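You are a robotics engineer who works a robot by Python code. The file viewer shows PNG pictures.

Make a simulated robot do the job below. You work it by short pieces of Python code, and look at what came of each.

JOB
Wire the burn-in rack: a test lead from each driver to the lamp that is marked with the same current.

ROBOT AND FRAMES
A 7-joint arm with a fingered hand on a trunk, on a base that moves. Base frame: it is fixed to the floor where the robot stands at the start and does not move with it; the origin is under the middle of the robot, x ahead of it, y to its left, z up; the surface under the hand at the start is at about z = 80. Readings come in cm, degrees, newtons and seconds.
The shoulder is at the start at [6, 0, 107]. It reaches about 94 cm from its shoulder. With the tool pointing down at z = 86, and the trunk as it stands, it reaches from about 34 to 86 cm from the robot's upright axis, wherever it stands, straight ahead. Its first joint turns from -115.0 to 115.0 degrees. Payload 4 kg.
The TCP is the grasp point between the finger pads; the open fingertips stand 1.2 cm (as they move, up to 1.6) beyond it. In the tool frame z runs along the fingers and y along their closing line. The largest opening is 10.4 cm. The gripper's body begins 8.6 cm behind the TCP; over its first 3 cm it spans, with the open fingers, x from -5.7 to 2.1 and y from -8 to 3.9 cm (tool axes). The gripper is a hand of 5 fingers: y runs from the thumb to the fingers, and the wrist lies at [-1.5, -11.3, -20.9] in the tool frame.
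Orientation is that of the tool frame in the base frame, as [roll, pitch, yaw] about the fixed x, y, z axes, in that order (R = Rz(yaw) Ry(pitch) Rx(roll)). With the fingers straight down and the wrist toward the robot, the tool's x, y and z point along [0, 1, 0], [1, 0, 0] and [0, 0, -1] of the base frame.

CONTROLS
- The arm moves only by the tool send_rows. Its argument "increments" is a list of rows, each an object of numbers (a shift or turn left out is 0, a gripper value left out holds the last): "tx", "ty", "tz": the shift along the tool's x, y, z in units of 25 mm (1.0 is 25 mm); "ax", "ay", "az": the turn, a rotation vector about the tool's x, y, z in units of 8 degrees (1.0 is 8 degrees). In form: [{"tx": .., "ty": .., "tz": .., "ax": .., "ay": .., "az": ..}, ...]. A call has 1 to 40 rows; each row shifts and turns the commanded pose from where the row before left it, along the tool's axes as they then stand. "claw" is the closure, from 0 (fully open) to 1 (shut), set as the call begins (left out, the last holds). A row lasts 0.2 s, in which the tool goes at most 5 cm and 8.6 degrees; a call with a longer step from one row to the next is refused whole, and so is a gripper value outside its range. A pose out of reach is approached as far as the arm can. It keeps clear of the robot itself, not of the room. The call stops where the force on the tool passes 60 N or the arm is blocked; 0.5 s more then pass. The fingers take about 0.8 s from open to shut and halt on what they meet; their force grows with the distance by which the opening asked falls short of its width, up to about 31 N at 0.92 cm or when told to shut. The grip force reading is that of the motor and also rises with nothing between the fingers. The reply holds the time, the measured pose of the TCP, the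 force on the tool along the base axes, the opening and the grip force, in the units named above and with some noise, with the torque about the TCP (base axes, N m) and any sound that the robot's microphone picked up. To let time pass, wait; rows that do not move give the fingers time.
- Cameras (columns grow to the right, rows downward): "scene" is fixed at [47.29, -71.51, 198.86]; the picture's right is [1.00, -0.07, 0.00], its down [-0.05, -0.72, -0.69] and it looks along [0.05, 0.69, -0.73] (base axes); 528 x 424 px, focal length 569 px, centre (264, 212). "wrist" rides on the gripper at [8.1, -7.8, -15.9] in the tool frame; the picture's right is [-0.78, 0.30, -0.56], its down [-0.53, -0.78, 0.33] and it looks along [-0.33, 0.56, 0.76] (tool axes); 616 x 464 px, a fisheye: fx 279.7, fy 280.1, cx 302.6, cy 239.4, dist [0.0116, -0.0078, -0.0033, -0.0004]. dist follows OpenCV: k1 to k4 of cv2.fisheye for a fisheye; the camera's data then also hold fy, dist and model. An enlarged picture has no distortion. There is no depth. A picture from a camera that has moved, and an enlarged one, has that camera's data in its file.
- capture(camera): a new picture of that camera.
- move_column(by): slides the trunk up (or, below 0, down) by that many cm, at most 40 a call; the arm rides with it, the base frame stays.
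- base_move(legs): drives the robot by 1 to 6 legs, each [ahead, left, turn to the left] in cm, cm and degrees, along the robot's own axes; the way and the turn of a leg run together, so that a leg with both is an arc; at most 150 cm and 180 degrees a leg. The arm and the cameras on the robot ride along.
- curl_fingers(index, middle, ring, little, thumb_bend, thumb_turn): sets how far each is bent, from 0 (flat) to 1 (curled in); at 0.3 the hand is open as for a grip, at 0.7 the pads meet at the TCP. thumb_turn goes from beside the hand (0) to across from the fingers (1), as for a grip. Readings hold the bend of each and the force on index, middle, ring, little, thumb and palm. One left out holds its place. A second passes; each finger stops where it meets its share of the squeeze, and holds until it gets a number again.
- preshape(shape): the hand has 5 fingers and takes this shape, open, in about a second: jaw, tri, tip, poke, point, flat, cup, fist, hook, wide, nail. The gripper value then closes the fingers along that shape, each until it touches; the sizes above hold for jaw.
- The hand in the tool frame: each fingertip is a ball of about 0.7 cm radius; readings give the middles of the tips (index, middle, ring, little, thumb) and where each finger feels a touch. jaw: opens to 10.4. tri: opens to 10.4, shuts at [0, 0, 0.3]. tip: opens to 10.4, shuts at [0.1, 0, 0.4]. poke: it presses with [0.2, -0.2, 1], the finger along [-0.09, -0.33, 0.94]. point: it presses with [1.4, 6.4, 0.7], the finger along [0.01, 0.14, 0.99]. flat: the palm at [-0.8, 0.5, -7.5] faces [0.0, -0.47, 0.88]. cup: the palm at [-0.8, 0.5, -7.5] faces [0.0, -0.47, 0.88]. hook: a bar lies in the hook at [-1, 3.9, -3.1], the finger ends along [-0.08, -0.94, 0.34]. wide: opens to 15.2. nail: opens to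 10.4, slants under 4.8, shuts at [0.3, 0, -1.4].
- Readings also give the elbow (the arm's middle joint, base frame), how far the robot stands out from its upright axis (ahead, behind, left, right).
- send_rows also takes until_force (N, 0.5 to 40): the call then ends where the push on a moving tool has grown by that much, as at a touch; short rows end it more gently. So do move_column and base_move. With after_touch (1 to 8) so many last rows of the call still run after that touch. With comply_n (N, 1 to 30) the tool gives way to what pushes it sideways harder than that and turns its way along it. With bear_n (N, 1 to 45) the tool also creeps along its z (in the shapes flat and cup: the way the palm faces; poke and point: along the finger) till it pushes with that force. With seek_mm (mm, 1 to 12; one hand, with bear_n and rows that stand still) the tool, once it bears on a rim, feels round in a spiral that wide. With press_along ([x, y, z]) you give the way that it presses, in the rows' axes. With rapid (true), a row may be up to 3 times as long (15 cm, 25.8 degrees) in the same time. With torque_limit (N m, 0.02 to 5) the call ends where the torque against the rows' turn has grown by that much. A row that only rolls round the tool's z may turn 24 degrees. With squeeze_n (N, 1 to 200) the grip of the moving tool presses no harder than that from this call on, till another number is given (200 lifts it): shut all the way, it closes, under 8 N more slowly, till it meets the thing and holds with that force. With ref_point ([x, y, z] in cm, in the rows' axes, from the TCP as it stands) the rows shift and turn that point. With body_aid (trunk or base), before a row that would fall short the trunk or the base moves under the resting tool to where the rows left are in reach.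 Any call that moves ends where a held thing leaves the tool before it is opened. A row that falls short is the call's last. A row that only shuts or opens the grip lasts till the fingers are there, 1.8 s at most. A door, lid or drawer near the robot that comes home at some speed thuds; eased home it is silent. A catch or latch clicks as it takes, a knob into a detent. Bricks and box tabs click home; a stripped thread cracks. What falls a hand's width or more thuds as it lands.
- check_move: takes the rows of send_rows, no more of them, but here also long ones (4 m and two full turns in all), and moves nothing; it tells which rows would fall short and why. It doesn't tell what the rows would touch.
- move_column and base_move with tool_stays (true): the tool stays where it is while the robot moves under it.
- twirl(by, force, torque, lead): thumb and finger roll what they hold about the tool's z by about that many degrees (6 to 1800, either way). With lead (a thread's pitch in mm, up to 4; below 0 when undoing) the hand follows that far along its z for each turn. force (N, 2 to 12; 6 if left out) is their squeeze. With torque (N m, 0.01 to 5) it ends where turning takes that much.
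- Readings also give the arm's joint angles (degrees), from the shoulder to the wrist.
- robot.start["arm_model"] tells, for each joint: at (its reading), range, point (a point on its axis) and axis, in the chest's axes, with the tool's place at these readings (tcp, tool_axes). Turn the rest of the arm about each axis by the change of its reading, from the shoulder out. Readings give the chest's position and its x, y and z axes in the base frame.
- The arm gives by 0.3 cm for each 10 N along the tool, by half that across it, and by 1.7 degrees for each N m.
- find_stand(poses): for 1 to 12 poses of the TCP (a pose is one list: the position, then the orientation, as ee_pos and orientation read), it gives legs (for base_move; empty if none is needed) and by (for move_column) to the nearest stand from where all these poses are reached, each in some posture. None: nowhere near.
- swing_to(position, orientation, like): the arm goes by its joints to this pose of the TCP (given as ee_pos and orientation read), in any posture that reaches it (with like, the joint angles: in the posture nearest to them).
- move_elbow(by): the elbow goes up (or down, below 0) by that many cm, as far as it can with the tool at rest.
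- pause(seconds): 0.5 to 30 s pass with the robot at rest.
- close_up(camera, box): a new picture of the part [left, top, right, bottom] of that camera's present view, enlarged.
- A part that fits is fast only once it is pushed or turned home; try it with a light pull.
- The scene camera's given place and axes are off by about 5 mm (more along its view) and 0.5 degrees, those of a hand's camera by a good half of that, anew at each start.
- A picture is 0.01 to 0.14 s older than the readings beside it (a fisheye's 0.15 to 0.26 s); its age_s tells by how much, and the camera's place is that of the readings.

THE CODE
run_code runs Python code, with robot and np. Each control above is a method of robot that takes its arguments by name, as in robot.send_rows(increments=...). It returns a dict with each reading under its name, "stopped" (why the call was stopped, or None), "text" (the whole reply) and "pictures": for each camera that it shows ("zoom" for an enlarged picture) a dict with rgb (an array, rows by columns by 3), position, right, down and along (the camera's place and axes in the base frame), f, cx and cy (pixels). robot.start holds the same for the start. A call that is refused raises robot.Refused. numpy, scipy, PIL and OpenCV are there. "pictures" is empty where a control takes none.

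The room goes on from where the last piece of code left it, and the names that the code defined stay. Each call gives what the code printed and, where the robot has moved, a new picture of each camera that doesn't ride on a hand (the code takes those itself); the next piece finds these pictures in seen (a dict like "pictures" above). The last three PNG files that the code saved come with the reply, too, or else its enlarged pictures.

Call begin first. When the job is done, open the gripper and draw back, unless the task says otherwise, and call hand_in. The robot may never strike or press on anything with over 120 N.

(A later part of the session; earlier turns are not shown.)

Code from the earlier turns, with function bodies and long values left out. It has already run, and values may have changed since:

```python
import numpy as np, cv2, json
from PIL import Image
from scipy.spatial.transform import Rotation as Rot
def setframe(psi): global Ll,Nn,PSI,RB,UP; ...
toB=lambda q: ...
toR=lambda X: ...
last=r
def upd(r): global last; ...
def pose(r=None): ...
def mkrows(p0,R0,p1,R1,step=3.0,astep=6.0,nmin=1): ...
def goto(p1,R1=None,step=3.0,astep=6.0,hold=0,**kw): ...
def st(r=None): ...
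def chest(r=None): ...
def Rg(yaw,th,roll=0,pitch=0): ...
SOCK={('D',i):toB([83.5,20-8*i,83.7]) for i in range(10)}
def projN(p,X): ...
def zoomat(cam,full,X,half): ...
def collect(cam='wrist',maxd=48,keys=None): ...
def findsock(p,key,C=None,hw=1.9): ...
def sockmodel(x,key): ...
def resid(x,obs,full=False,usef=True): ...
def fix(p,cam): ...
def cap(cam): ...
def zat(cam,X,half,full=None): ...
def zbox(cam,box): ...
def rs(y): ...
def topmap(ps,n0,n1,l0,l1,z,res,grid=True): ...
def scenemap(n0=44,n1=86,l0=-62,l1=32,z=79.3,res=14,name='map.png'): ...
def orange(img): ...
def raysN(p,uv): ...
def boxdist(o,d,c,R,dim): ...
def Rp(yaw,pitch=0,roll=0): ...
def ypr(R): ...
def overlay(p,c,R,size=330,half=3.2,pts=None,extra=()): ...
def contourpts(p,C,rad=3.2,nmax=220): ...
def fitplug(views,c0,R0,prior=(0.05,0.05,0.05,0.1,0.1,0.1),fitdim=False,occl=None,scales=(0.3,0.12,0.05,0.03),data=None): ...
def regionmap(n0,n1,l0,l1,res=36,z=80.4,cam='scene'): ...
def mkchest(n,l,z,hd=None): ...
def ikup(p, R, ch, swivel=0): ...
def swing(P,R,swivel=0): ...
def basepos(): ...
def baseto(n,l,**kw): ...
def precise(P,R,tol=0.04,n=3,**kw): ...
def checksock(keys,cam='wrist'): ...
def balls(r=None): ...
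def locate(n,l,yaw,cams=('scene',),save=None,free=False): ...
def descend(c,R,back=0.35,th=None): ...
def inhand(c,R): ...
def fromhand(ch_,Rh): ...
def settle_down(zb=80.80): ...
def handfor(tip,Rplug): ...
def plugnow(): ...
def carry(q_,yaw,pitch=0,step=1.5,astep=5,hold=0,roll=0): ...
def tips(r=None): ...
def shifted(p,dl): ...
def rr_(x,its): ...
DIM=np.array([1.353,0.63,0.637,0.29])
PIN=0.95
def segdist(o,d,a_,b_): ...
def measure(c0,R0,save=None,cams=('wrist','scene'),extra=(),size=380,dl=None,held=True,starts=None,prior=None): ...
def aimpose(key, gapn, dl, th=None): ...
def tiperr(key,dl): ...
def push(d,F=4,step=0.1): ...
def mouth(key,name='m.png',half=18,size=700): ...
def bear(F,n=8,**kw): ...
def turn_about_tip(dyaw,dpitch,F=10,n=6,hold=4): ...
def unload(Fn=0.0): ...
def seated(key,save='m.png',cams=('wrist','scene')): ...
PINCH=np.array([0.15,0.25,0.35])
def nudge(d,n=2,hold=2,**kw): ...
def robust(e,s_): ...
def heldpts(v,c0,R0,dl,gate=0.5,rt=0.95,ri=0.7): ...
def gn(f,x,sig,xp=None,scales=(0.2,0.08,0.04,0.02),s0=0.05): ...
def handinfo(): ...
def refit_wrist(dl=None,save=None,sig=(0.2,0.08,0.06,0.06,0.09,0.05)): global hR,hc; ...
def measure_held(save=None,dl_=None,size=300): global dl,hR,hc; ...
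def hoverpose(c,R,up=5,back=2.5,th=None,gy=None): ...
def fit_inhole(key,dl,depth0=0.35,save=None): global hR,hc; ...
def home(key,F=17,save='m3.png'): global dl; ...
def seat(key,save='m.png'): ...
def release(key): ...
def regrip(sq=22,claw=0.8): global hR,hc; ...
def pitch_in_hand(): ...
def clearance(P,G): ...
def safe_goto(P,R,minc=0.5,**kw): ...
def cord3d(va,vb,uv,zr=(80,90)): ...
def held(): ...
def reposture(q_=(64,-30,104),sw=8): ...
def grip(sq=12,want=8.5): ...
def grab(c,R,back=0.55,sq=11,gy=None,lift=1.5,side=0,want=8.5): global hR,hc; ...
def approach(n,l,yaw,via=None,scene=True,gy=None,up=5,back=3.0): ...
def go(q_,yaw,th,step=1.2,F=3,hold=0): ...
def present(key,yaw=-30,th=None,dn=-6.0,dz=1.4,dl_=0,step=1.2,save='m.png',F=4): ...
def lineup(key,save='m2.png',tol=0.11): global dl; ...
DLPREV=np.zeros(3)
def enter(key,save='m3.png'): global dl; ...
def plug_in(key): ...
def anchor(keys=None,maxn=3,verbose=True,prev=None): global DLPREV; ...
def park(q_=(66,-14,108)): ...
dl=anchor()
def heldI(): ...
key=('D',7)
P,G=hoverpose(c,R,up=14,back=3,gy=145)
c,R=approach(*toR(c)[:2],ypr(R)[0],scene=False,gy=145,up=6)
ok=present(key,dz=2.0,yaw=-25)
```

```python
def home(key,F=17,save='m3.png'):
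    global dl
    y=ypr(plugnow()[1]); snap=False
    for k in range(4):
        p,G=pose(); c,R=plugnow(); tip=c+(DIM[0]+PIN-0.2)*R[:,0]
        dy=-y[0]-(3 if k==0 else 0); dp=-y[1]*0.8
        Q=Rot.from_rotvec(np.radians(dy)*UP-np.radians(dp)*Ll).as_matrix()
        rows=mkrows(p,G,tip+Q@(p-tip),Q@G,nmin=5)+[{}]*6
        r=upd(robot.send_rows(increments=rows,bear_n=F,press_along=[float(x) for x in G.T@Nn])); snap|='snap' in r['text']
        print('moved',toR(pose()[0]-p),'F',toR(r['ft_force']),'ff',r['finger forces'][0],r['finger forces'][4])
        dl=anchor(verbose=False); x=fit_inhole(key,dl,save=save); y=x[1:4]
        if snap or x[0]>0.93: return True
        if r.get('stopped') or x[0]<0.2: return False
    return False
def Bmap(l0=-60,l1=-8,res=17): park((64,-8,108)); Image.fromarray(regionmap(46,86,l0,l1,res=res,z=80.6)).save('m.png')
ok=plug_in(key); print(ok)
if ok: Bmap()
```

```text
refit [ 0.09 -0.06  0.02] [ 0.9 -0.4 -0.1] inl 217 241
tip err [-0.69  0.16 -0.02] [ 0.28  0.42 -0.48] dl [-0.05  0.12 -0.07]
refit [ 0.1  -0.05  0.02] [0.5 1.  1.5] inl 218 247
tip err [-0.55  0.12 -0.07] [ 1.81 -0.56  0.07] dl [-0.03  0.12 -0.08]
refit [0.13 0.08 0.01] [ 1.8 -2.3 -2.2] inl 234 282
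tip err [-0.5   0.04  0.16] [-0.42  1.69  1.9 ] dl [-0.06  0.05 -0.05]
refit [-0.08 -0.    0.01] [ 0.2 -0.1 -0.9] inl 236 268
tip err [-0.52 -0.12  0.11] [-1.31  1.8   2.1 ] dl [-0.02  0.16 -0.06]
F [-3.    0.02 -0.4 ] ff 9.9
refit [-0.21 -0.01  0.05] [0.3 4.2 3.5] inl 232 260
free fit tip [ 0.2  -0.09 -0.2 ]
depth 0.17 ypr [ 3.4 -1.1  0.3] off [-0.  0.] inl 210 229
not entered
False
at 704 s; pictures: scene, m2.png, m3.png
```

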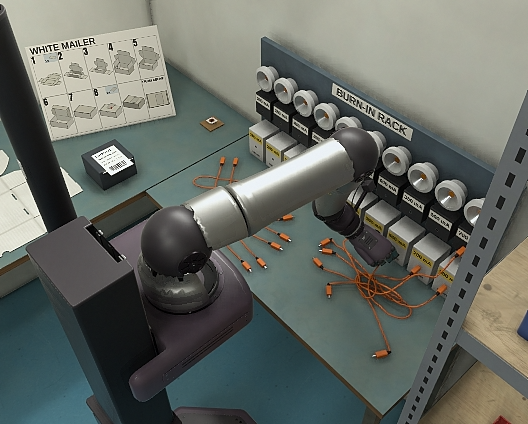

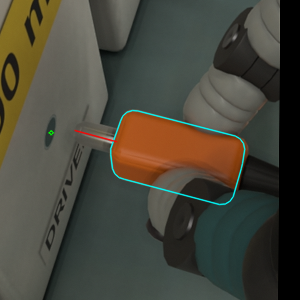

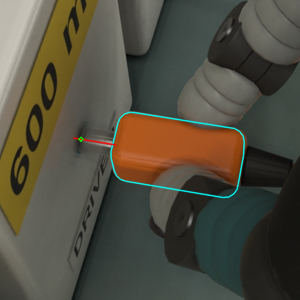

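```python
a_=zat('wrist',SOCK[key]-0.5*Nn,18)['rgb']
bear(7,n=6); refit_wrist(); dl=anchor(verbose=False); print(tiperr(key,dl)); x=fit_inhole(key,dl)
Image.fromarray(np.hstack([a_,zat('wrist',SOCK[key]-0.5*Nn,18)['rgb']])).resize((900,450)).save('m.png')
```

```text
moved [0.22 0.3  0.12] F [-5.84  0.43  0.5 ]
tips [0.13, 1.14, 0.43] [0.03, -1.22, 0.26] ff 9.0 9.9 F [-4.57  0.58  0.62] bend 0.67 [0.66, 1.0]
[]
refit [-0.12  0.02 -0.05] [-1.6 -1.4 -2. ] inl 208 255
[0.32 0.14 0.35]
depth 0.38 ypr [ 1.6 -0.3  1.5] off [-0.    0.01] inl 194 217
at 706 s; pictures: scene, m.png
```

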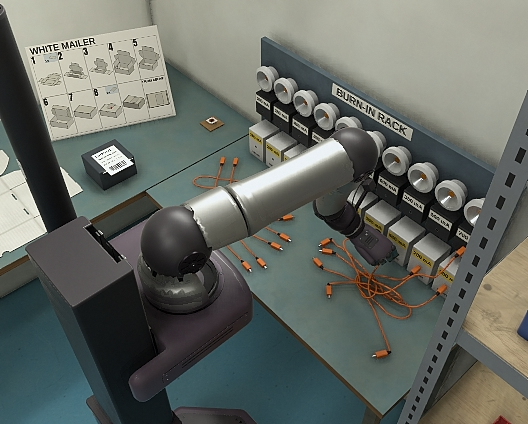

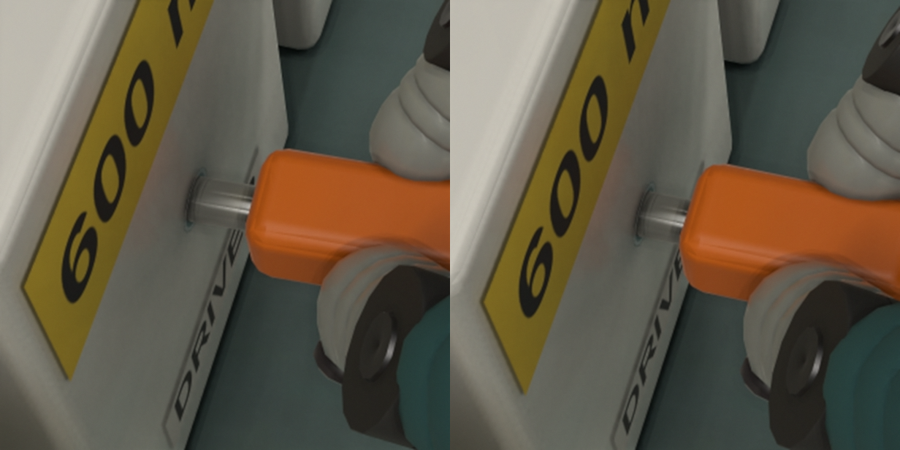

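```python
def enter(key,save='m3.png'):
    global dl
    e=tiperr(key,dl); r=nudge((0.55-e[0])*Nn,n=8,hold=1,until_force=4.5)
    for k in range(2):
        refit_wrist(); dl=anchor(verbose=False); ft=tiperr(key,dl); print('F',toR(last['ft_force']),'ff',last['finger forces'][0],'free fit tip',ft); x=fit_inhole(key,dl,save=save)
        if x[0]>0.25 and ft[0]>0.15: return True
        if k or x[0]<0.08 or not held(): return False
        p,G=pose(); upd(robot.send_rows(increments=[{}]*6,bear_n=7,press_along=[float(t) for t in G.T@Nn]))
if home(key): release(key); seat(key,'m3.png'); Bmap()
```

```text
>> heard: snap
moved [ 0.93  0.05 -0.13] F [-11.62   0.43   2.  ] ff 10.1 10.9
depth 0.95 ypr [-0.8 -2.2  1. ] off [0.01 0.  ] inl 195 222
eased F [-3.16 -0.35 -1.4 ]
SEAT ('D', 7) depth 0.97 [-0.6 -1.   1.4] 261 300
nlz [ 63.97  -7.97 107.94] F [-0.55 -0.72 -0.1 ] gap 2.63 q [-45.1, 48.6, 7.2, 99.6, 117.4, -67.1, 19.0] base [32.23, -15.83, 38.3] chestz 130.04
at 722 s; pictures: scene, m3.png, m.png
```

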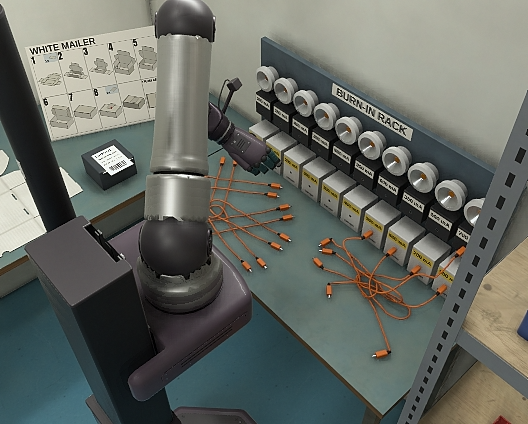

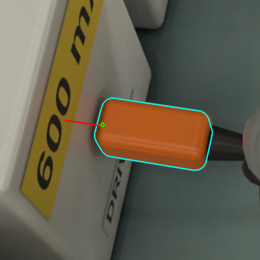

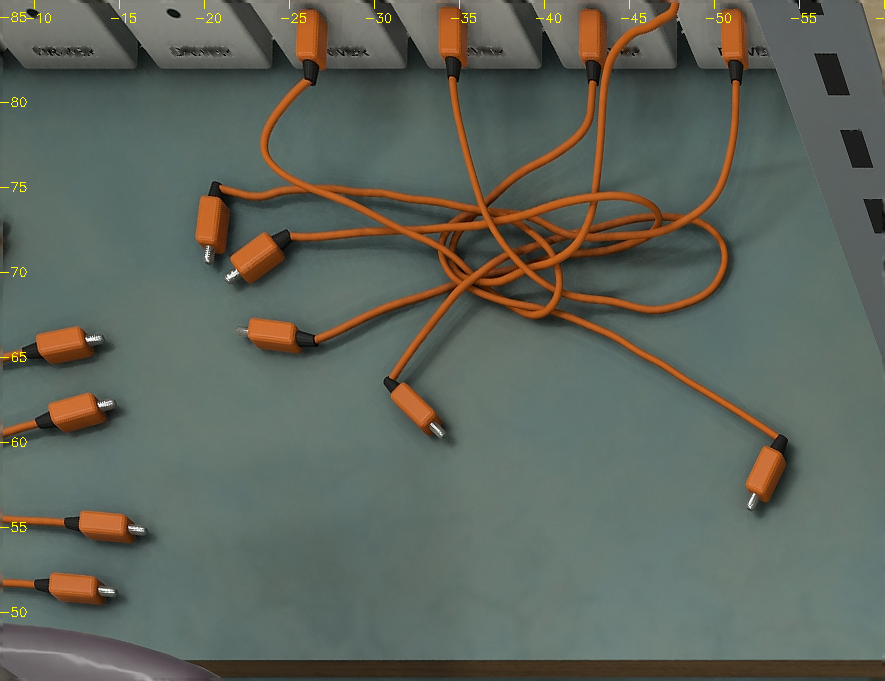

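```python
def poke(path,yaw,th=10,z=81.08,F=4):
    # closed fingertips sweep along the table through path [(n,l),...]
    upd(robot.send_rows(increments=[{}]*3,claw=0.99,squeeze_n=8)); G=Rg(yaw,th); T=lambda q,z_: toB([q[0],q[1],z_])-G@PINCH-DLPREV*[1,1,0]
    hi=(min(path[0][0],70),path[0][1]); assert safe_goto(T(hi,97),G); assert safe_goto(T(path[0],z+3.5),G,step=2,hold=1); goto(T(path[0],z+2),G,hold=2)
    r=goto(T(path[0],z+0.25),G,step=0.4,until_force=3,hold=2); goto(T(path[0],z),G,step=0.3,until_force=3,hold=2); st(); ims=[zat('wrist',pose()[0],80)['rgb']]
    if last['ee_pos'][2]<81.9:
        for q in path[1:]:
            p,_=pose(); t=T(q,z); t[2]=p[2]; r=safe_goto(t,G,step=0.4,until_force=F)
            if r is None or r.get('stopped'): break
    st(); ims.append(zat('wrist',pose()[0],80)['rgb']); Image.fromarray(np.hstack(ims)).resize((600,300)).save('m2.png')
    nudge([0,0,6],n=4,hold=0); upd(robot.send_rows(increments=[{}]*2,claw=0.77))
DLPREV=toB([-0.05,0.1,0])
poke([(72.3,-22.0),(72.3,-20.0),(72.9,-18.3),(73.4,-17.8)],90,th=20)
assert safe_goto(toB([66,-16,100]),Rg(45,30)); Bmap(-45,-8,18)
```

```text
STOPPED: stopped in row 4: the force on the tool changed by as much as was asked; the commanded pose now lies on the row's line, as far along as the tool got
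STOPPED: stopped in row 3: the force on the tool changed by as much as was asked; the commanded pose now lies on the row's line, as far along as the tool got
nlz [ 72.12 -22.34  82.66] F [-0.74 -0.31  0.6 ] gap 0.0 q [1.5, 79.2, 2.3, 93.9, -25.4, -34.6, 32.3] base [32.23, -15.83, 38.3] chestz 130.01
nlz [ 72.12 -22.34  82.66] F [-0.74 -0.31  0.6 ] gap 0.0 q [1.5, 79.2, 2.3, 93.9, -25.4, -34.6, 32.3] base [32.23, -15.83, 38.3] chestz 130.01
nlz [ 64.04  -8.03 107.89] F [-0.14  0.22 -0.16] gap 2.21 q [-40.0, 49.2, 13.8, 100.0, 113.1, -70.2, 21.5] base [32.23, -15.83, 38.3] chestz 130.04
at 744 s; pictures: scene, m2.png, m.png
```

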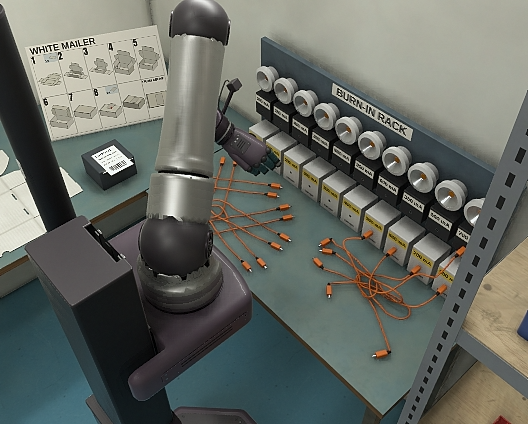

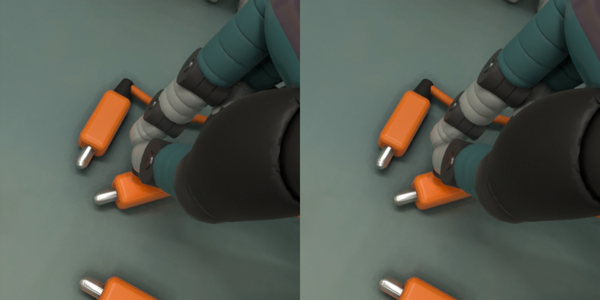

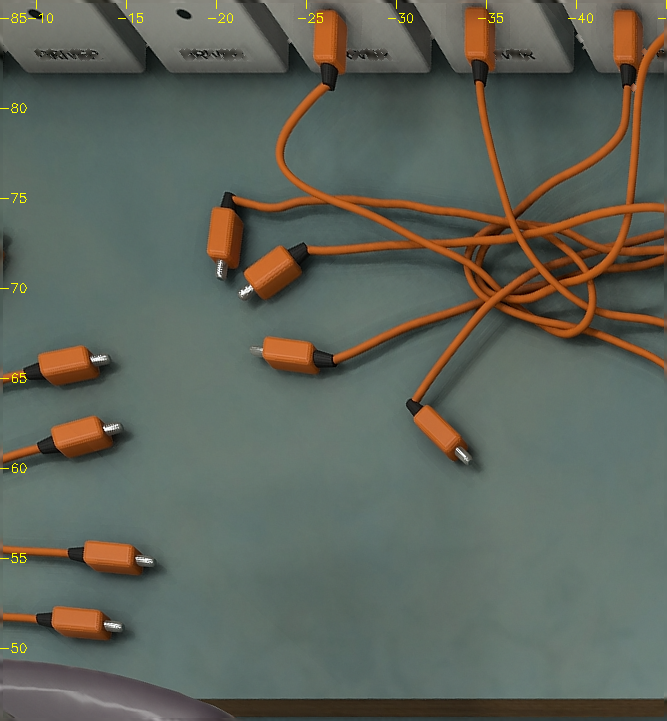

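```python
poke([(72.9,-21.85),(72.5,-20.3),(72.8,-18.5),(73.4,-17.8)],90,th=3)
assert safe_goto(toB([66,-16,100]),Rg(45,30)); Bmap(-45,-8,16)
```

```text
nlz [ 72.72 -22.08  81.32] F [-0.06  0.2   0.36] gap 0.02 q [-6.2, 79.0, 3.8, 92.0, 10.4, -28.8, -3.7] base [32.23, -15.83, 38.3] chestz 129.98
nlz [ 73.22 -18.18  81.38] F [-0.03  1.28  0.  ] gap 0.02 q [-12.4, 79.2, 2.7, 89.8, 17.7, -27.3, -4.5] base [32.23, -15.83, 38.3] chestz 129.98
nlz [ 63.81  -8.12 107.95] F [-0.14  0.28  0.19] gap 2.43 q [-27.8, 52.9, 30.2, 100.0, 104.0, -80.0, 24.8] base [32.23, -15.83, 38.3] chestz 130.02
at 769 s; pictures: scene, m2.png, m.png
```

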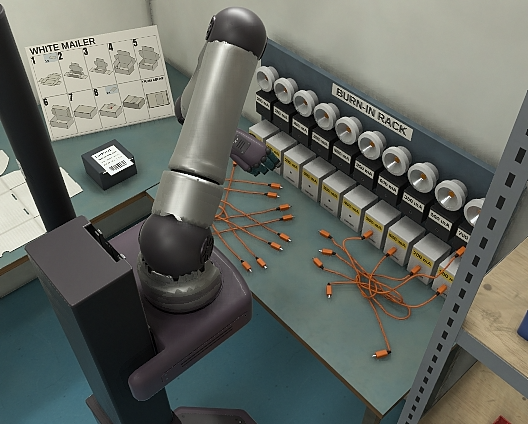

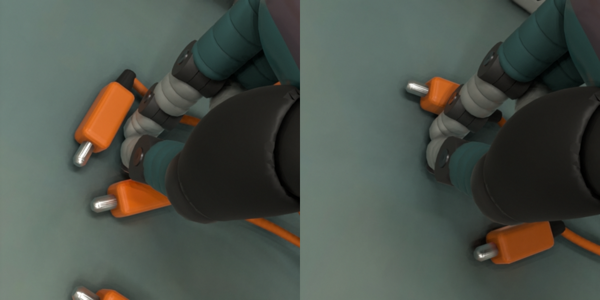

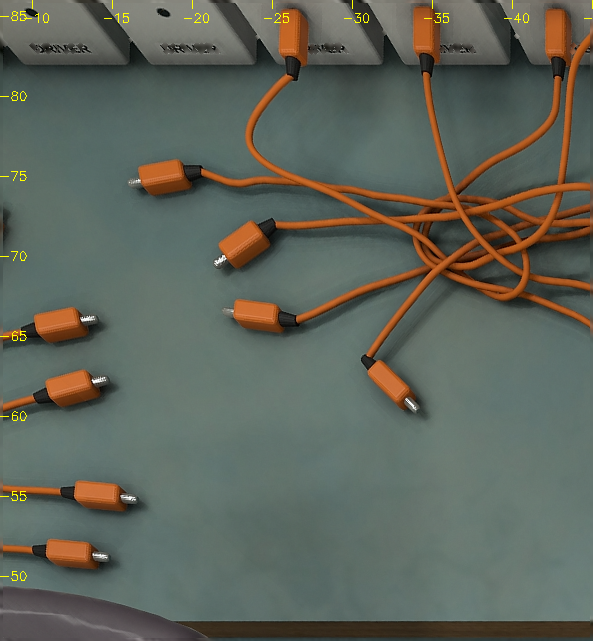

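```python
key=('L',8); TH=37
c,R=locate(74.9,-18.3,98)
c,R=approach(*toR(c)[:2],ypr(R)[0],scene=False,via=((66,-18,102),50),gy=95,up=6); ok=grab(c,R,gy=96,back=0.45); print(ok); assert ok
go((74,-22,89),80,42); go((75,-31,96),35,50); st(); go((78,-41,99.5),0,62,step=1.0,hold=2); st()
```

```text
plug [ 74.91 -18.31  80.63] [100.57   0.01  -0.  ] [(194, 220)]
nlz [ 75.27 -21.64  86.89] F [ 0.17 -0.13  0.02] gap 2.43 q [22.7, 82.1, 19.7, 86.0, -68.5, -28.1, 56.0] base [32.23, -15.83, 38.3] chestz 130.04
plug [ 75.18 -18.05  80.63] [100.6   -0.    -0.01] [(188, 220)]
balls [array([ 76.94, -18.47,  80.91]), array([ 73.09, -18.93,  81.12])] ff [1.2, 0.0, 0.0, 0.3, 1.7, 0.0] [[-0.53, 2.03, 1.09], None, None, [-5.16, 2.57, -8.18], [-0.57, -2.14, 1.1]]
ff [11.3, 0.0, 0.0, 0.3, 14.7, 0.0]
sq 18.7 ff 9.0 9.2 gap 0.35
refit [ 0.23  0.37 -0.02] [-2.1  0.9  2.1] inl 223 255
pinch in plug [-0.7   0.11  0.33] pitch 38.0 yaw 4.4
True
nlz [ 75.04 -31.09  95.8 ] F [-0.42 -0.06 -0.5 ] gap 0.37 q [22.5, 72.1, 22.4, 112.3, 7.5, -63.1, 38.9] base [32.23, -15.83, 38.3] chestz 130.04
nlz [ 77.87 -40.97  99.72] F [-0.23  0.06 -0.57] gap 0.38 q [24.4, 75.1, 29.5, 105.1, 32.2, -80.0, 45.5] base [32.23, -15.83, 38.3] chestz 130.04
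at 801 s; pictures: scene, m.png, m2.png
```

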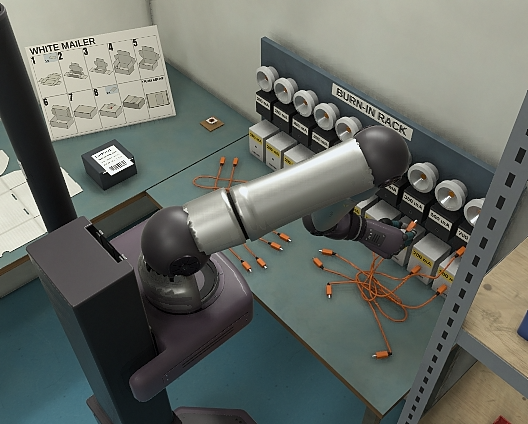

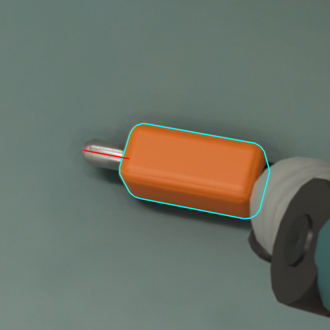

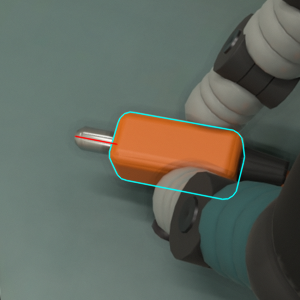

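```python
go((81,-45,102),-5,72,step=0.8,hold=2); st()
go((78.5,-43,98),-15,55,step=1.0)
r=upd(robot.move_elbow(by=5)); st()
ok=present(key,dz=0.8,dn=-6.3); print(ok); assert ok
ok=plug_in(key); print(ok)
```

```text
nlz [ 81.07 -45.17 101.9 ] F [-0.65  0.17 -0.63] gap 0.24 q [25.5, 77.2, 28.4, 98.1, 29.3, -83.1, 51.3] base [32.23, -15.83, 38.3] chestz 130.04
nlz [ 78.42 -42.87  98.03] F [ 0.12  0.16 -0.7 ] gap 0.35 q [4.0, 69.7, 11.5, 95.6, 65.9, -65.0, 47.3] base [32.23, -15.83, 38.3] chestz 130.03
refit [-0.02  0.   -0.01] [ 0.4 -3.6 -1.4] inl 225 261
measure [(226, 262), (266, 266)] pinch in plug [-0.76  0.23  0.7 ] pitch 34.9 yaw 2.8 dl [-0.07  0.17 -0.04]
ff 9.9 F [-0.17 -0.03 -0.16]
True
refit [-0.17  0.13 -0.02] [ 0.4 -1.   0.3] inl 245 297
tip err [-0.7  -0.02  0.03] [0.28 1.11 1.35] dl [-0.02 -0.03  0.03]
STOPPED: stopped in row 9: the force on the tool changed by as much as was asked; the commanded pose now lies on the row's line, as far along as the tool got
refit [-0.06 -0.05  0.02] [0.7 0.2 1.4] inl 268 268
F [-1.34 -0.11 -0.8 ] ff 15.6 free fit tip [ 0.39 -0.04 -0.11]
depth 0.36 ypr [1.9 0.9 1. ] off [0. 0.] inl 248 248
  >> heard: snap
moved [1.12 0.18 0.22] F [-14.51   0.76   1.2 ] ff 19.2 20.1
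anchor [0.1  0.13 0.06] [] []
depth 1.05 ypr [ 0.6 -0.8 -0.9] off [ 0.02 -0.01] inl 201 202
eased F [-2.56  0.44 -0.4 ]
SEAT ('L', 8) depth 0.97 [ 0.3  0.8 -0.5] 249 300
True
at 826 s; pictures: scene, m.png, m2.png, m3.png
```

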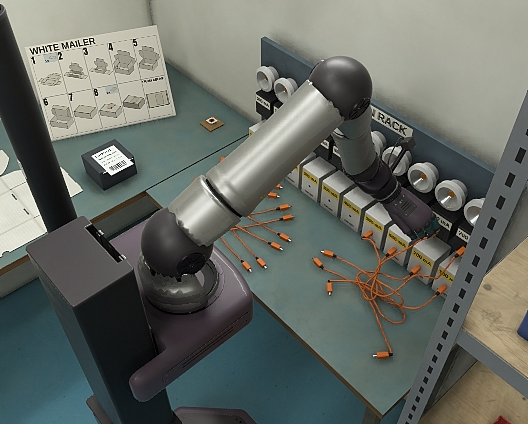

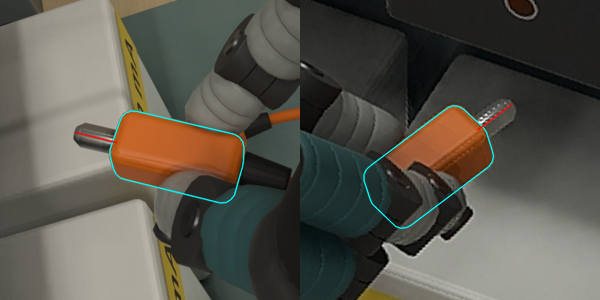

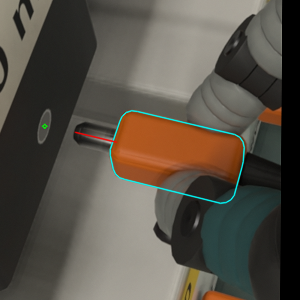

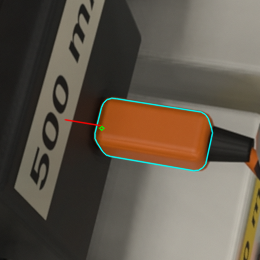

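```python
Bmap()
```

```text
nlz [ 64.03  -7.94 108.03] F [-0.94 -0.41 -0.2 ] gap 2.63 q [-44.8, 48.6, 7.5, 99.5, 117.1, -67.3, 19.2] base [32.23, -15.83, 38.3] chestz 129.83
at 832 s; pictures: scene, m.png
```

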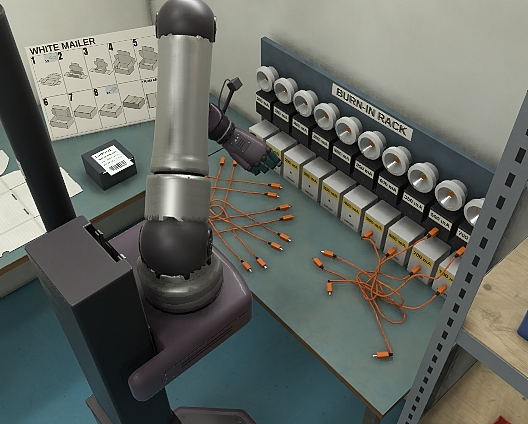

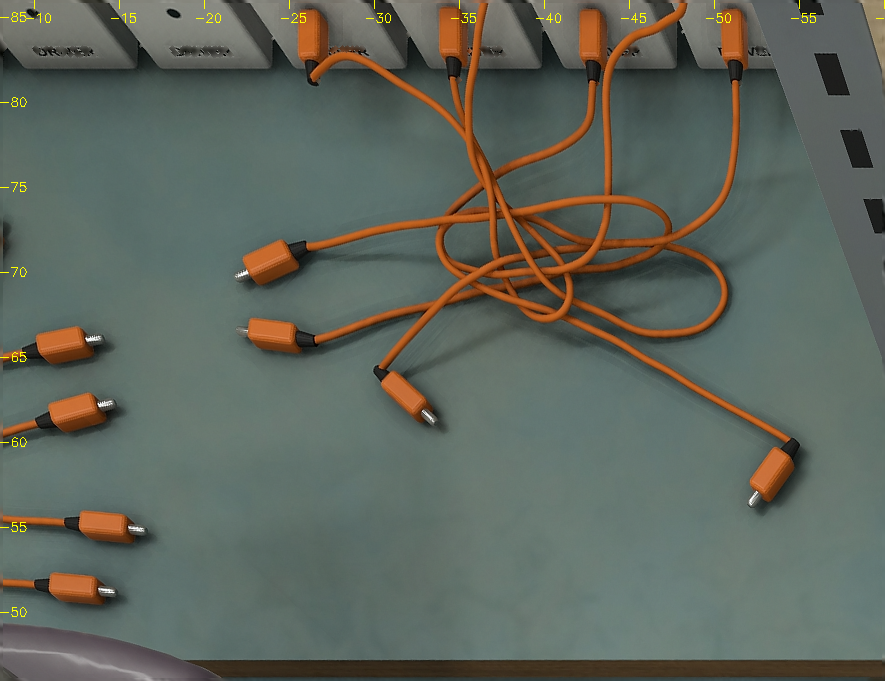

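```python
key=('L',7); TH=37
c,R=locate(70.6,-24,113)
c,R=approach(*toR(c)[:2],ypr(R)[0],scene=False,via=((64,-20,102),55),gy=108,up=6); ok=grab(c,R,gy=110,back=0.4); print(ok); assert ok
go((71,-25,89),90,42); go((74,-29,95),40,50); go((78,-34,99),0,62,step=1.0); go((80.5,-36,101),-5,70,step=0.8,hold=2); st()
go((78.5,-35,98),-15,55,step=1.0)
if last['joint angles'][2]>15: upd(robot.move_elbow(by=5))
ok=present(key,dz=0.8,dn=-6.3); print(ok)
```

```text
plug [ 70.56 -23.93  80.63] [114.52   0.    -0.  ] [(200, 220)]
nlz [ 71.72 -26.96  86.9 ] F [ 0.49 -0.13 -0.07] gap 2.63 q [7.5, 80.7, -11.1, 83.2, -77.8, -55.7, 74.9] base [32.23, -15.83, 38.3] chestz 129.97
plug [ 70.78 -23.74  80.63] [114.43  -0.    -0.01] [(187, 220)]
balls [array([ 72.66, -23.57,  80.81]), array([ 68.83, -24.91,  80.98])] ff [1.5, 0.0, 0.0, 0.1, 2.9, 0.0] [[-0.5, 2.09, 1.09], None, None, None, [-0.5, -2.16, 1.09]]
ff [11.0, 0.0, 0.0, 0.0, 13.8, 0.0]
sq 18.7 ff 8.5 8.5 gap 0.7
refit [ 0.24  0.37 -0.02] [-0.6  0.3 -0.1] inl 239 265
pinch in plug [-0.66 -0.01  0.45] pitch 37.3 yaw 2.0
True
nlz [ 80.56 -36.08 101.03] F [-0.17 -0.03 -0.58] gap 0.69 q [2.1, 73.4, 16.4, 96.8, 50.3, -79.0, 58.8] base [32.23, -15.83, 38.3] chestz 130.04
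refit [-0.04 -0.12  0.03] [ 1.3 -4.7 -1.1] inl 230 259
measure [(215, 258), (241, 264)] pinch in plug [-0.6   0.22  0.67] pitch 34.5 yaw 0.5 dl [ 0.02  0.08 -0.03]
ff 8.9 F [ 0.1   0.11 -0.05]
True
at 870 s; pictures: scene, m2.png, m.png
```

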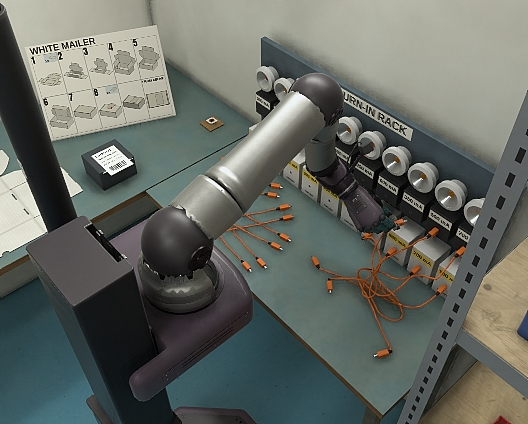

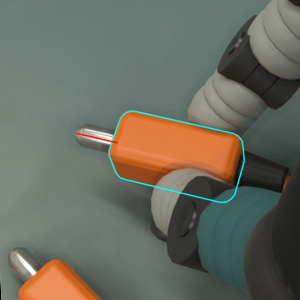

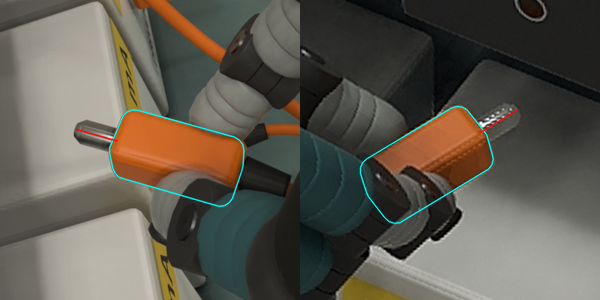

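```python
ok=plug_in(key); print(ok)
if ok: Bmap()
```

```text
refit [ 0.21  0.03 -0.  ] [-0.3 -2.2  0.5] inl 240 274
tip err [-0.81 -0.1   0.13] [0.19 2.22 2.68] dl [-0.1  -0.09 -0.07]
refit [-0.17 -0.2   0.02] [-1.4 -0.5 -0.3] inl 222 248
tip err [-0.78  0.05  0.12] [-0.07  2.84  1.31] dl [ 0.    0.01 -0.05]
refit [-0.08 -0.03  0.  ] [0.3 0.1 0.8] inl 213 244
tip err [-0.77 -0.06 -0.07] [0.63 2.72 1.6 ] dl [ 0.03  0.13 -0.07]
STOPPED: stopped in row 9: the force on the tool changed by as much as was asked; the commanded pose now lies on the row's line, as far along as the tool got
refit [-0.05  0.29 -0.1 ] [0.2 0.6 1.7] inl 243 310
F [-3.26 -0.15  0.4 ] ff 16.4 free fit tip [0.31 0.02 0.03]
depth 0.32 ypr [2.4 1.9 1.4] off [-0. -0.] inl 219 241
  >> heard: snap
moved [0.78 0.44 0.09] F [-12.5  -0.4   1. ] ff 19.0 19.1
anchor [ 0.04  0.07 -0.07] [] []
depth 1.01 ypr [-0.5 -1.8  0.9] off [-0.01  0.01] inl 212 228
eased F [-2.03  0.8  -0.5 ]
SEAT ('L', 7) depth 0.95 [-1.4  0.2  2.4] 250 300
True
nlz [ 64.04  -8.59 108.05] F [-0.2   0.19  0.03] gap 2.51 q [-26.4, 53.0, 31.5, 100.8, 103.0, -80.6, 25.1] base [32.23, -15.83, 38.3] chestz 129.96
at 892 s; pictures: scene, m2.png, m3.png, m.png
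```

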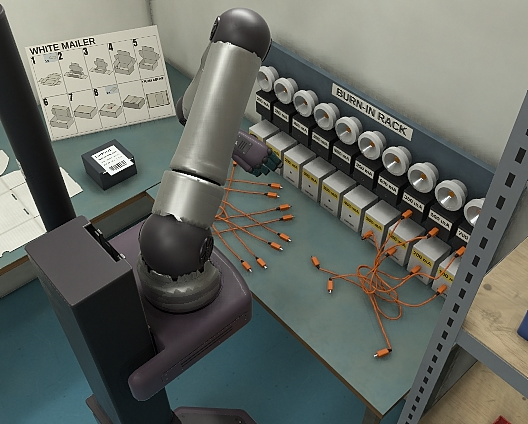

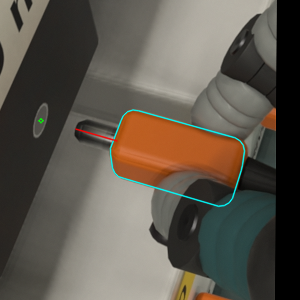

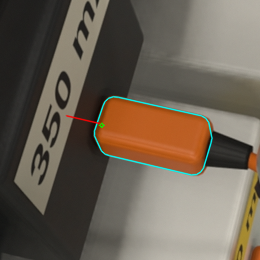

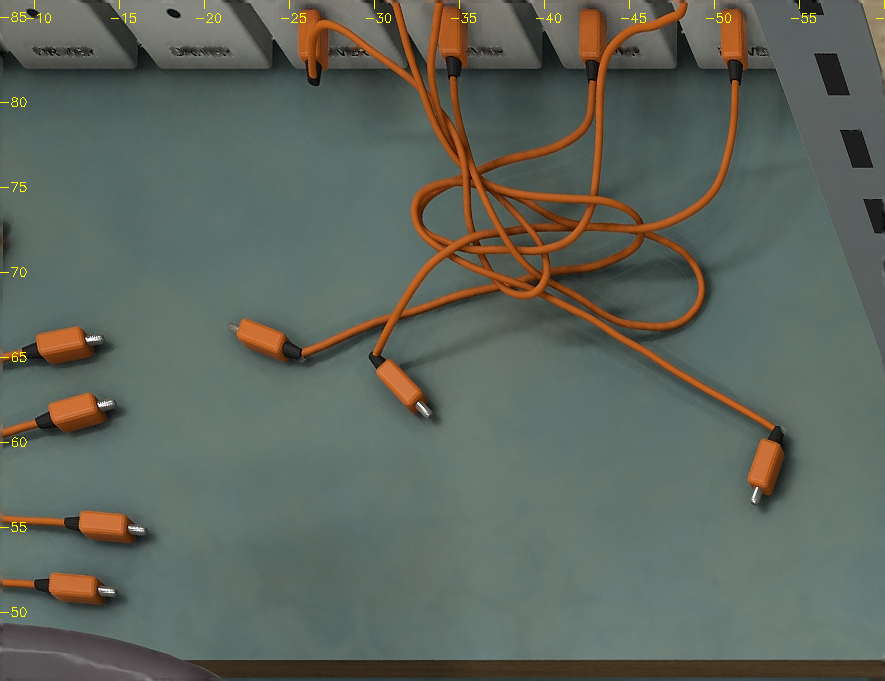

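```python
key=('D',4); TH=35
if last['joint angles'][2]>20: upd(robot.move_elbow(by=5))
c,R=locate(66,-23.4,62)
c,R=approach(*toR(c)[:2],ypr(R)[0],scene=False,up=5); ok=grab(c,R,back=0.4); print(ok); assert ok
go((69,-19,84.5),55,38,step=0.8); go((74,-14,85.5),45,40,step=0.8,hold=2); st(); go((77.5,-9.5,86),35,42,step=0.8,hold=2); st()
if last['joint angles'][2]>15: upd(robot.move_elbow(by=5))
ok=present(key,yaw=-15); print(ok)
Image.fromarray(zbox('scene',[290,190,460,340])['rgb']).save('m2.png')
```

```text
plug [ 66.   -23.56  80.63] [68.51 -0.    0.  ] [(186, 220)]
nlz [ 64.7  -26.51  86.  ] F [ 0.24 -0.02 -0.21] gap 2.5 q [-8.0, 80.8, -12.7, 112.2, -16.8, -64.4, 60.7] base [32.23, -15.83, 38.3] chestz 130.04
plug [ 66.02 -23.25  80.63] [68.55 -0.   -0.01] [(193, 220)]
balls [array([ 67.28, -24.51,  80.91]), array([ 63.69, -23.09,  81.1 ])] ff [2.8, 0.1, 0.0, 0.0, 1.7, 0.0] [[-0.52, 2.07, 1.04], None, None, None, [-0.5, -2.17, 1.16]]
ff [10.7, 0.0, 0.0, 0.0, 14.9, 0.1]
sq 18.7 ff 8.0 8.0 gap 0.73
sq 25.7125 ff 10.9 11.0 gap 0.75
refit [-0.17  0.35 -0.02] [0.1 0.1 0. ] inl 217 251
pinch in plug [-0.45  0.09  0.33] pitch 35.2 yaw -0.1
True
nlz [ 73.7  -14.27  85.66] F [-0.12 -0.47 -0.12] gap 0.74 q [-21.7, 81.0, 2.2, 95.8, 29.7, -50.8, 50.3] base [32.23, -15.83, 38.3] chestz 130.03
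nlz [77.68 -9.42 85.73] F [-0.04 -0.96  0.05] gap 0.71 q [-27.6, 82.8, 4.3, 83.0, 53.1, -47.1, 38.8] base [32.23, -15.83, 38.3] chestz 129.81
refit [-0.05 -0.06  0.  ] [ 1.3 -0.4  0.6] inl 203 238
measure [(194, 234), (255, 268)] pinch in plug [-0.5   0.29  0.71] pitch 35.9 yaw 0.4 dl [0.19 0.03 0.07]
ff 11.3 F [-0.28 -0.24  0.06]
True
at 923 s; pictures: scene, m.png, m2.png
```

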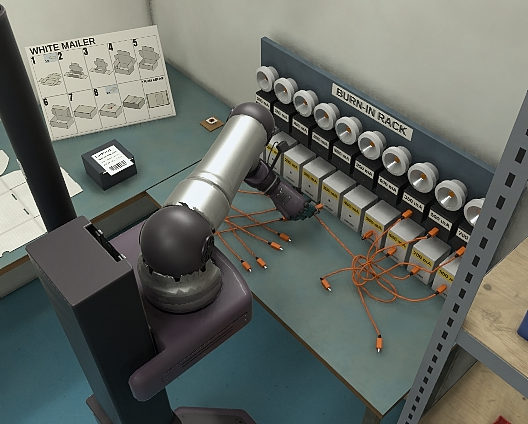

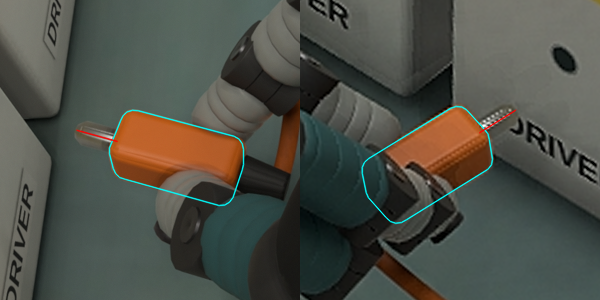

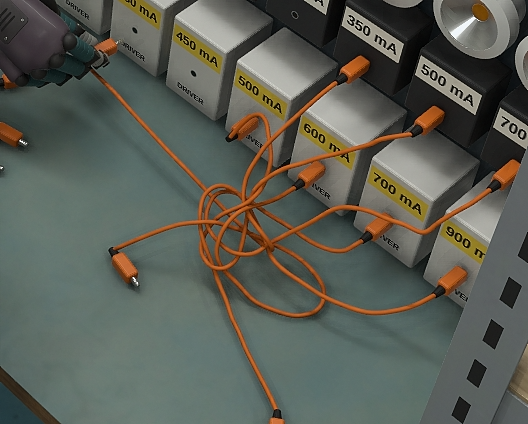

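```python
ok=plug_in(key); print(ok)
if ok: Bmap()
```

```text
refit [ 0.35 -0.04  0.02] [ 1.2 -1.6  0.8] inl 229 258
tip err [-0.55  0.01 -0.02] [0.59 1.81 3.81] dl [-0.04  0.1  -0.07]
STOPPED: stopped in row 9: the force on the tool changed by as much as was asked; the commanded pose now lies on the row's line, as far along as the tool got
refit [-0.07 -0.09  0.  ] [-3.1 -0.8  1.1] inl 234 248
F [ 1.84 -0.39 -0.2 ] ff 21.6 free fit tip [ 0.35 -0.01 -0.04]
depth 0.35 ypr [2.2 4.1 0.1] off [ 0. -0.] inl 219 224
  >> heard: snap
moved [1.04 0.2  0.09] F [-16.52  -2.87   2.4 ] ff 26.9 23.9
depth 0.94 ypr [-0.5 -1.9  1.9] off [0.   0.01] inl 183 236
eased F [-2.86 -0.46  2.  ]
SEAT ('D', 4) depth 0.97 [ 0.2 -0.7  1.7] 252 300
True
nlz [ 63.87  -8.09 108.17] F [-0.76  0.14  0.3 ] gap 2.55 q [-28.2, 53.6, 29.7, 99.6, 104.0, -80.1, 25.0] base [32.23, -15.83, 38.3] chestz 130.63
at 940 s; pictures: scene, m2.png, m3.png, m.png
```

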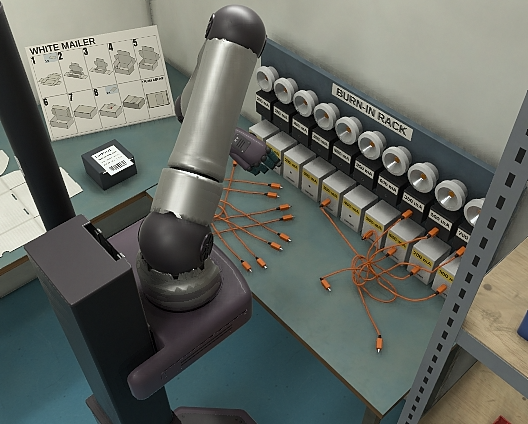

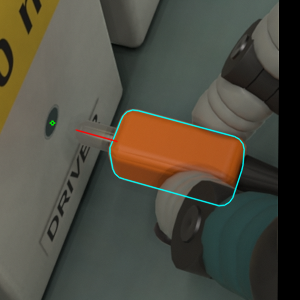

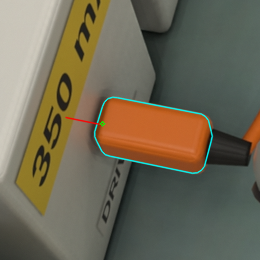

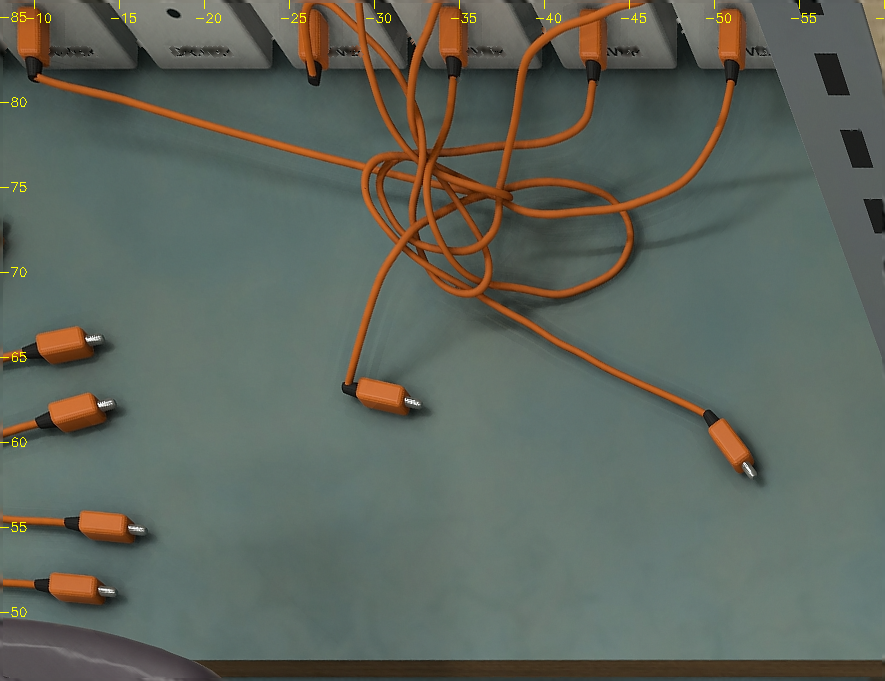

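```python
def swingplug(c,R,target,hyaw,th=5,rad=3.2):
    y0=ypr(R)[0]; d=(target-y0+180)%360-180; s=np.sign(d); B=toR(c-2.35*R[:,0])
    a0=y0-s*40; a1=y0+d-s*29; path=[(B[0]+rad*np.cos(np.radians(a_)),B[1]+rad*np.sin(np.radians(a_))) for a_ in np.linspace(a0,a1,5)]
    print(np.round(path,1).tolist()); poke(path,hyaw,th)
upd(robot.move_elbow(by=5))
c,R=locate(59.7,-51,-145); DLPREV=toB([-0.05,0.1,0])
swingplug(c,R,-72,-20,th=15)
assert safe_goto(toB([64,-40,102]),Rg(-10,35)); Bmap(-60,-22,14)
```

```text
plug [ 59.8  -50.99  80.63] [-143.87    0.      0.02] [(198, 220)]
[[58.5, -49.4], [58.6, -50.5], [59.2, -51.6], [60.0, -52.3], [61.1, -52.7]]
nlz [ 58.49 -49.16  81.32] F [ 0.2  -0.2  -0.43] gap 0.03 q [3.5, 79.7, -4.8, 101.0, 86.2, -34.4, 25.5] base [32.23, -15.83, 38.3] chestz 129.97
nlz [ 60.99 -52.43  81.29] F [ 0.8   0.39 -0.1 ] gap 0.03 q [7.2, 80.1, -5.7, 95.7, 89.4, -33.8, 17.5] base [32.23, -15.83, 38.3] chestz 129.97
nlz [ 64.11  -8.27 107.92] F [0.06 0.49 0.5 ] gap 2.36 q [-37.1, 49.6, 17.3, 99.7, 111.6, -72.6, 21.3] base [32.23, -15.83, 38.3] chestz 129.89
at 967 s; pictures: scene, m2.png, m.png
```

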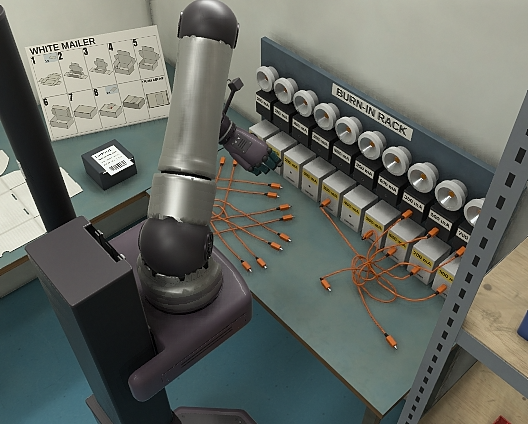

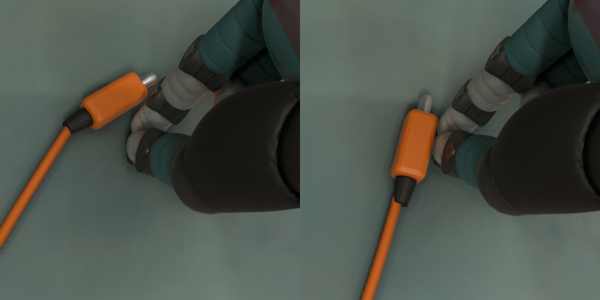

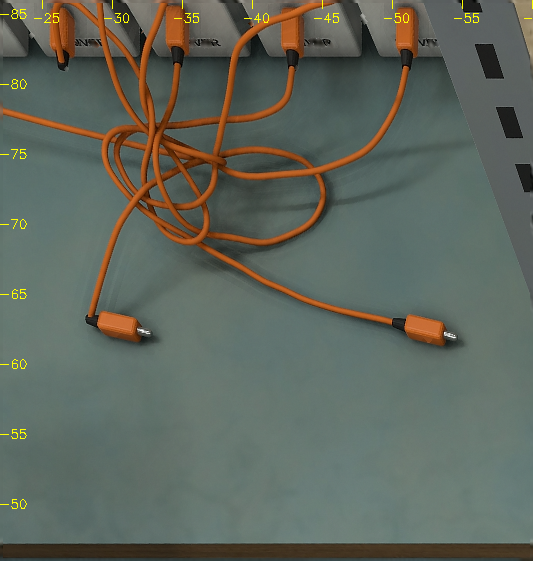

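```python
key=('L',6); TH=37
c,R=locate(62.4,-52.3,-99)
assert safe_goto(toB([60,-35,102]),Rg(-40,37)); P,G=hoverpose(c,R,up=8,back=2.5,gy=-85); assert safe_goto(P+toB([-2,0,0]),G,until_force=3); assert safe_goto(P-[0,0,3],G,step=1.2,hold=3,until_force=3); st()
c,R=locate(*toR(c)[:2],ypr(R)[0],cams=('wrist',),save='m.png'); ok=grab(c,R,gy=-89,back=0.4); print(ok); assert ok
go((61,-48,87),-60,40); go((64,-39,94),-20,48); st(); go((72,-31,98.5),0,58,step=1.0); st(); go((80,-27,101),0,68,step=0.8,hold=2); st()
```

```text
plug [ 62.43 -52.4   80.63] [-103.24   -0.     -0.  ] [(199, 220)]
nlz [ 63.37 -49.66  85.69] F [ 0.25 -0.17  0.15] gap 2.36 q [6.2, 85.1, 3.2, 67.1, 140.1, -72.1, 31.9] base [32.23, -15.83, 38.3] chestz 129.79
plug [ 62.54 -52.27  80.63] [-103.41   -0.     -0.01] [(179, 220)]
balls [array([ 60.92, -51.84,  80.93]), array([ 64.8 , -51.75,  81.02])] ff [1.4, 0.1, 0.1, 0.0, 0.9, 0.0] [[-0.48, 2.05, 1.18], None, None, None, [-0.57, -2.14, 1.15]]
ff [5.0, 0.0, 0.0, 0.0, 6.1, 0.0]
sq 18.7 ff 7.8 7.8 gap 0.84
sq 26.371794871794872 ff 10.5 10.5 gap 0.94
refit [0.05 0.05 0.  ] [-0.1 -1.4  4.4] inl 215 247
pinch in plug [-0.55  0.3   0.46] pitch 35.8 yaw -2.8
True
nlz [ 63.94 -38.81  93.77] F [ 0.24 -0.18  0.2 ] gap 0.85 q [-31.7, 70.5, -15.1, 113.2, 89.7, -43.4, 65.5] base [32.23, -15.83, 38.3] chestz 128.99
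nlz [ 71.91 -31.1   98.5 ] F [-0.11  0.84 -0.9 ] gap 0.85 q [-39.5, 69.2, -19.8, 111.3, 71.6, -47.2, 75.2] base [32.23, -15.83, 38.3] chestz 129.11
nlz [ 80.05 -27.03 101.21] F [-0.25 -0.11 -0.67] gap 0.85 q [-39.0, 71.8, -20.1, 97.1, 77.8, -51.0, 68.7] base [32.23, -15.83, 38.3] chestz 129.11
at 1011 s; pictures: scene, m.png, m2.png
```

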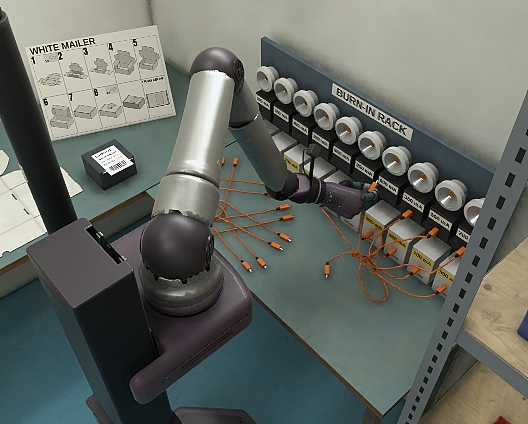

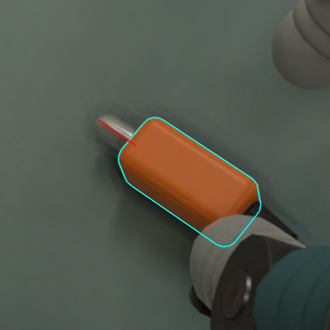

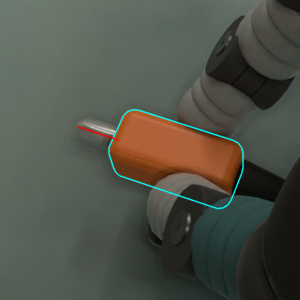

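```python
go((78.5,-27.5,98),-15,55,step=1.0)
ok=present(key,yaw=-20,dz=0.8,dn=-6.3); print(ok); assert ok
ok=plug_in(key); print(ok)
if ok: Bmap(-55,-8,16)
```

```text
refit [-0.04  0.11 -0.  ] [ 1.9 -6.8  5.5] inl 235 241
measure [(196, 240), (220, 234)] pinch in plug [-0.48  0.28  0.64] pitch 26.2 yaw 4.5 dl [-0.08  0.   -0.03]
ff 11.0 F [-0.15 -0.28 -0.42]
True
refit [0.01 0.03 0.01] [ 1.6 -4.2 -0.3] inl 219 256
tip err [-0.65  0.16  0.21] [-0.57  4.19  2.6 ] dl [ 0.1   0.02 -0.01]
refit [-0.05  0.11 -0.01] [ 0.1 -3.1 -2.5] inl 243 272
anchor [ 0.1   0.02 -0.01] [] []
tip err [-0.56  0.04  0.47] [-3.18  7.18  2.95] dl [ 0.1   0.02 -0.01]
refit [ 0.03 -0.13  0.02] [-0.4 -2.  -1.8] inl 224 249
anchor [ 0.1   0.02 -0.01] [] []
tip err [-0.44 -0.28  0.28] [-5.15  9.07  2.82] dl [ 0.1   0.02 -0.01]
refit [ 0.07  0.13 -0.02] [-0.9  3.   1.1] inl 248 278
anchor [ 0.1   0.02 -0.01] [] []
tip err [-0.47  0.12 -0.08] [-3.87  6.12  1.73] dl [ 0.1   0.02 -0.01]
refit [-0.12 -0.13  0.07] [ 0.4 -1.5 -0.5] inl 218 247
anchor [ 0.1   0.02 -0.01] [] []
F [-4.2  -0.07  0.1 ] ff 24.7 free fit tip [ 0.32 -0.09 -0.03]
depth 0.32 ypr [-4.5  7.1  1.7] off [-0.03  0.01] inl 193 224
moved [ 0.34 -0.15  0.24] F [-15.63  -1.53   2.  ] ff 26.3 24.9
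anchor [ 0.1   0.02 -0.01] [] []
depth 0.33 ypr [0.3 5.5 0.6] off [-0.03  0.01] inl 162 221
  >> heard: snap
moved [ 0.58 -0.04  0.13] F [-15.81  -0.77   2.7 ] ff 26.2 25.4
anchor [ 0.1   0.02 -0.01] [] []
depth 0.00 ypr [0. 0. 1.] off [0. 0.] inl 0 0
eased F [-0.61 -0.8   1.6 ]
anchor [ 0.1   0.02 -0.01] [] []
SEAT ('L', 6) depth 0.85 [-0.9  2.1  1.8] 300 300
False
at 1046 s; pictures: scene, m.png, m2.png, m3.png
```

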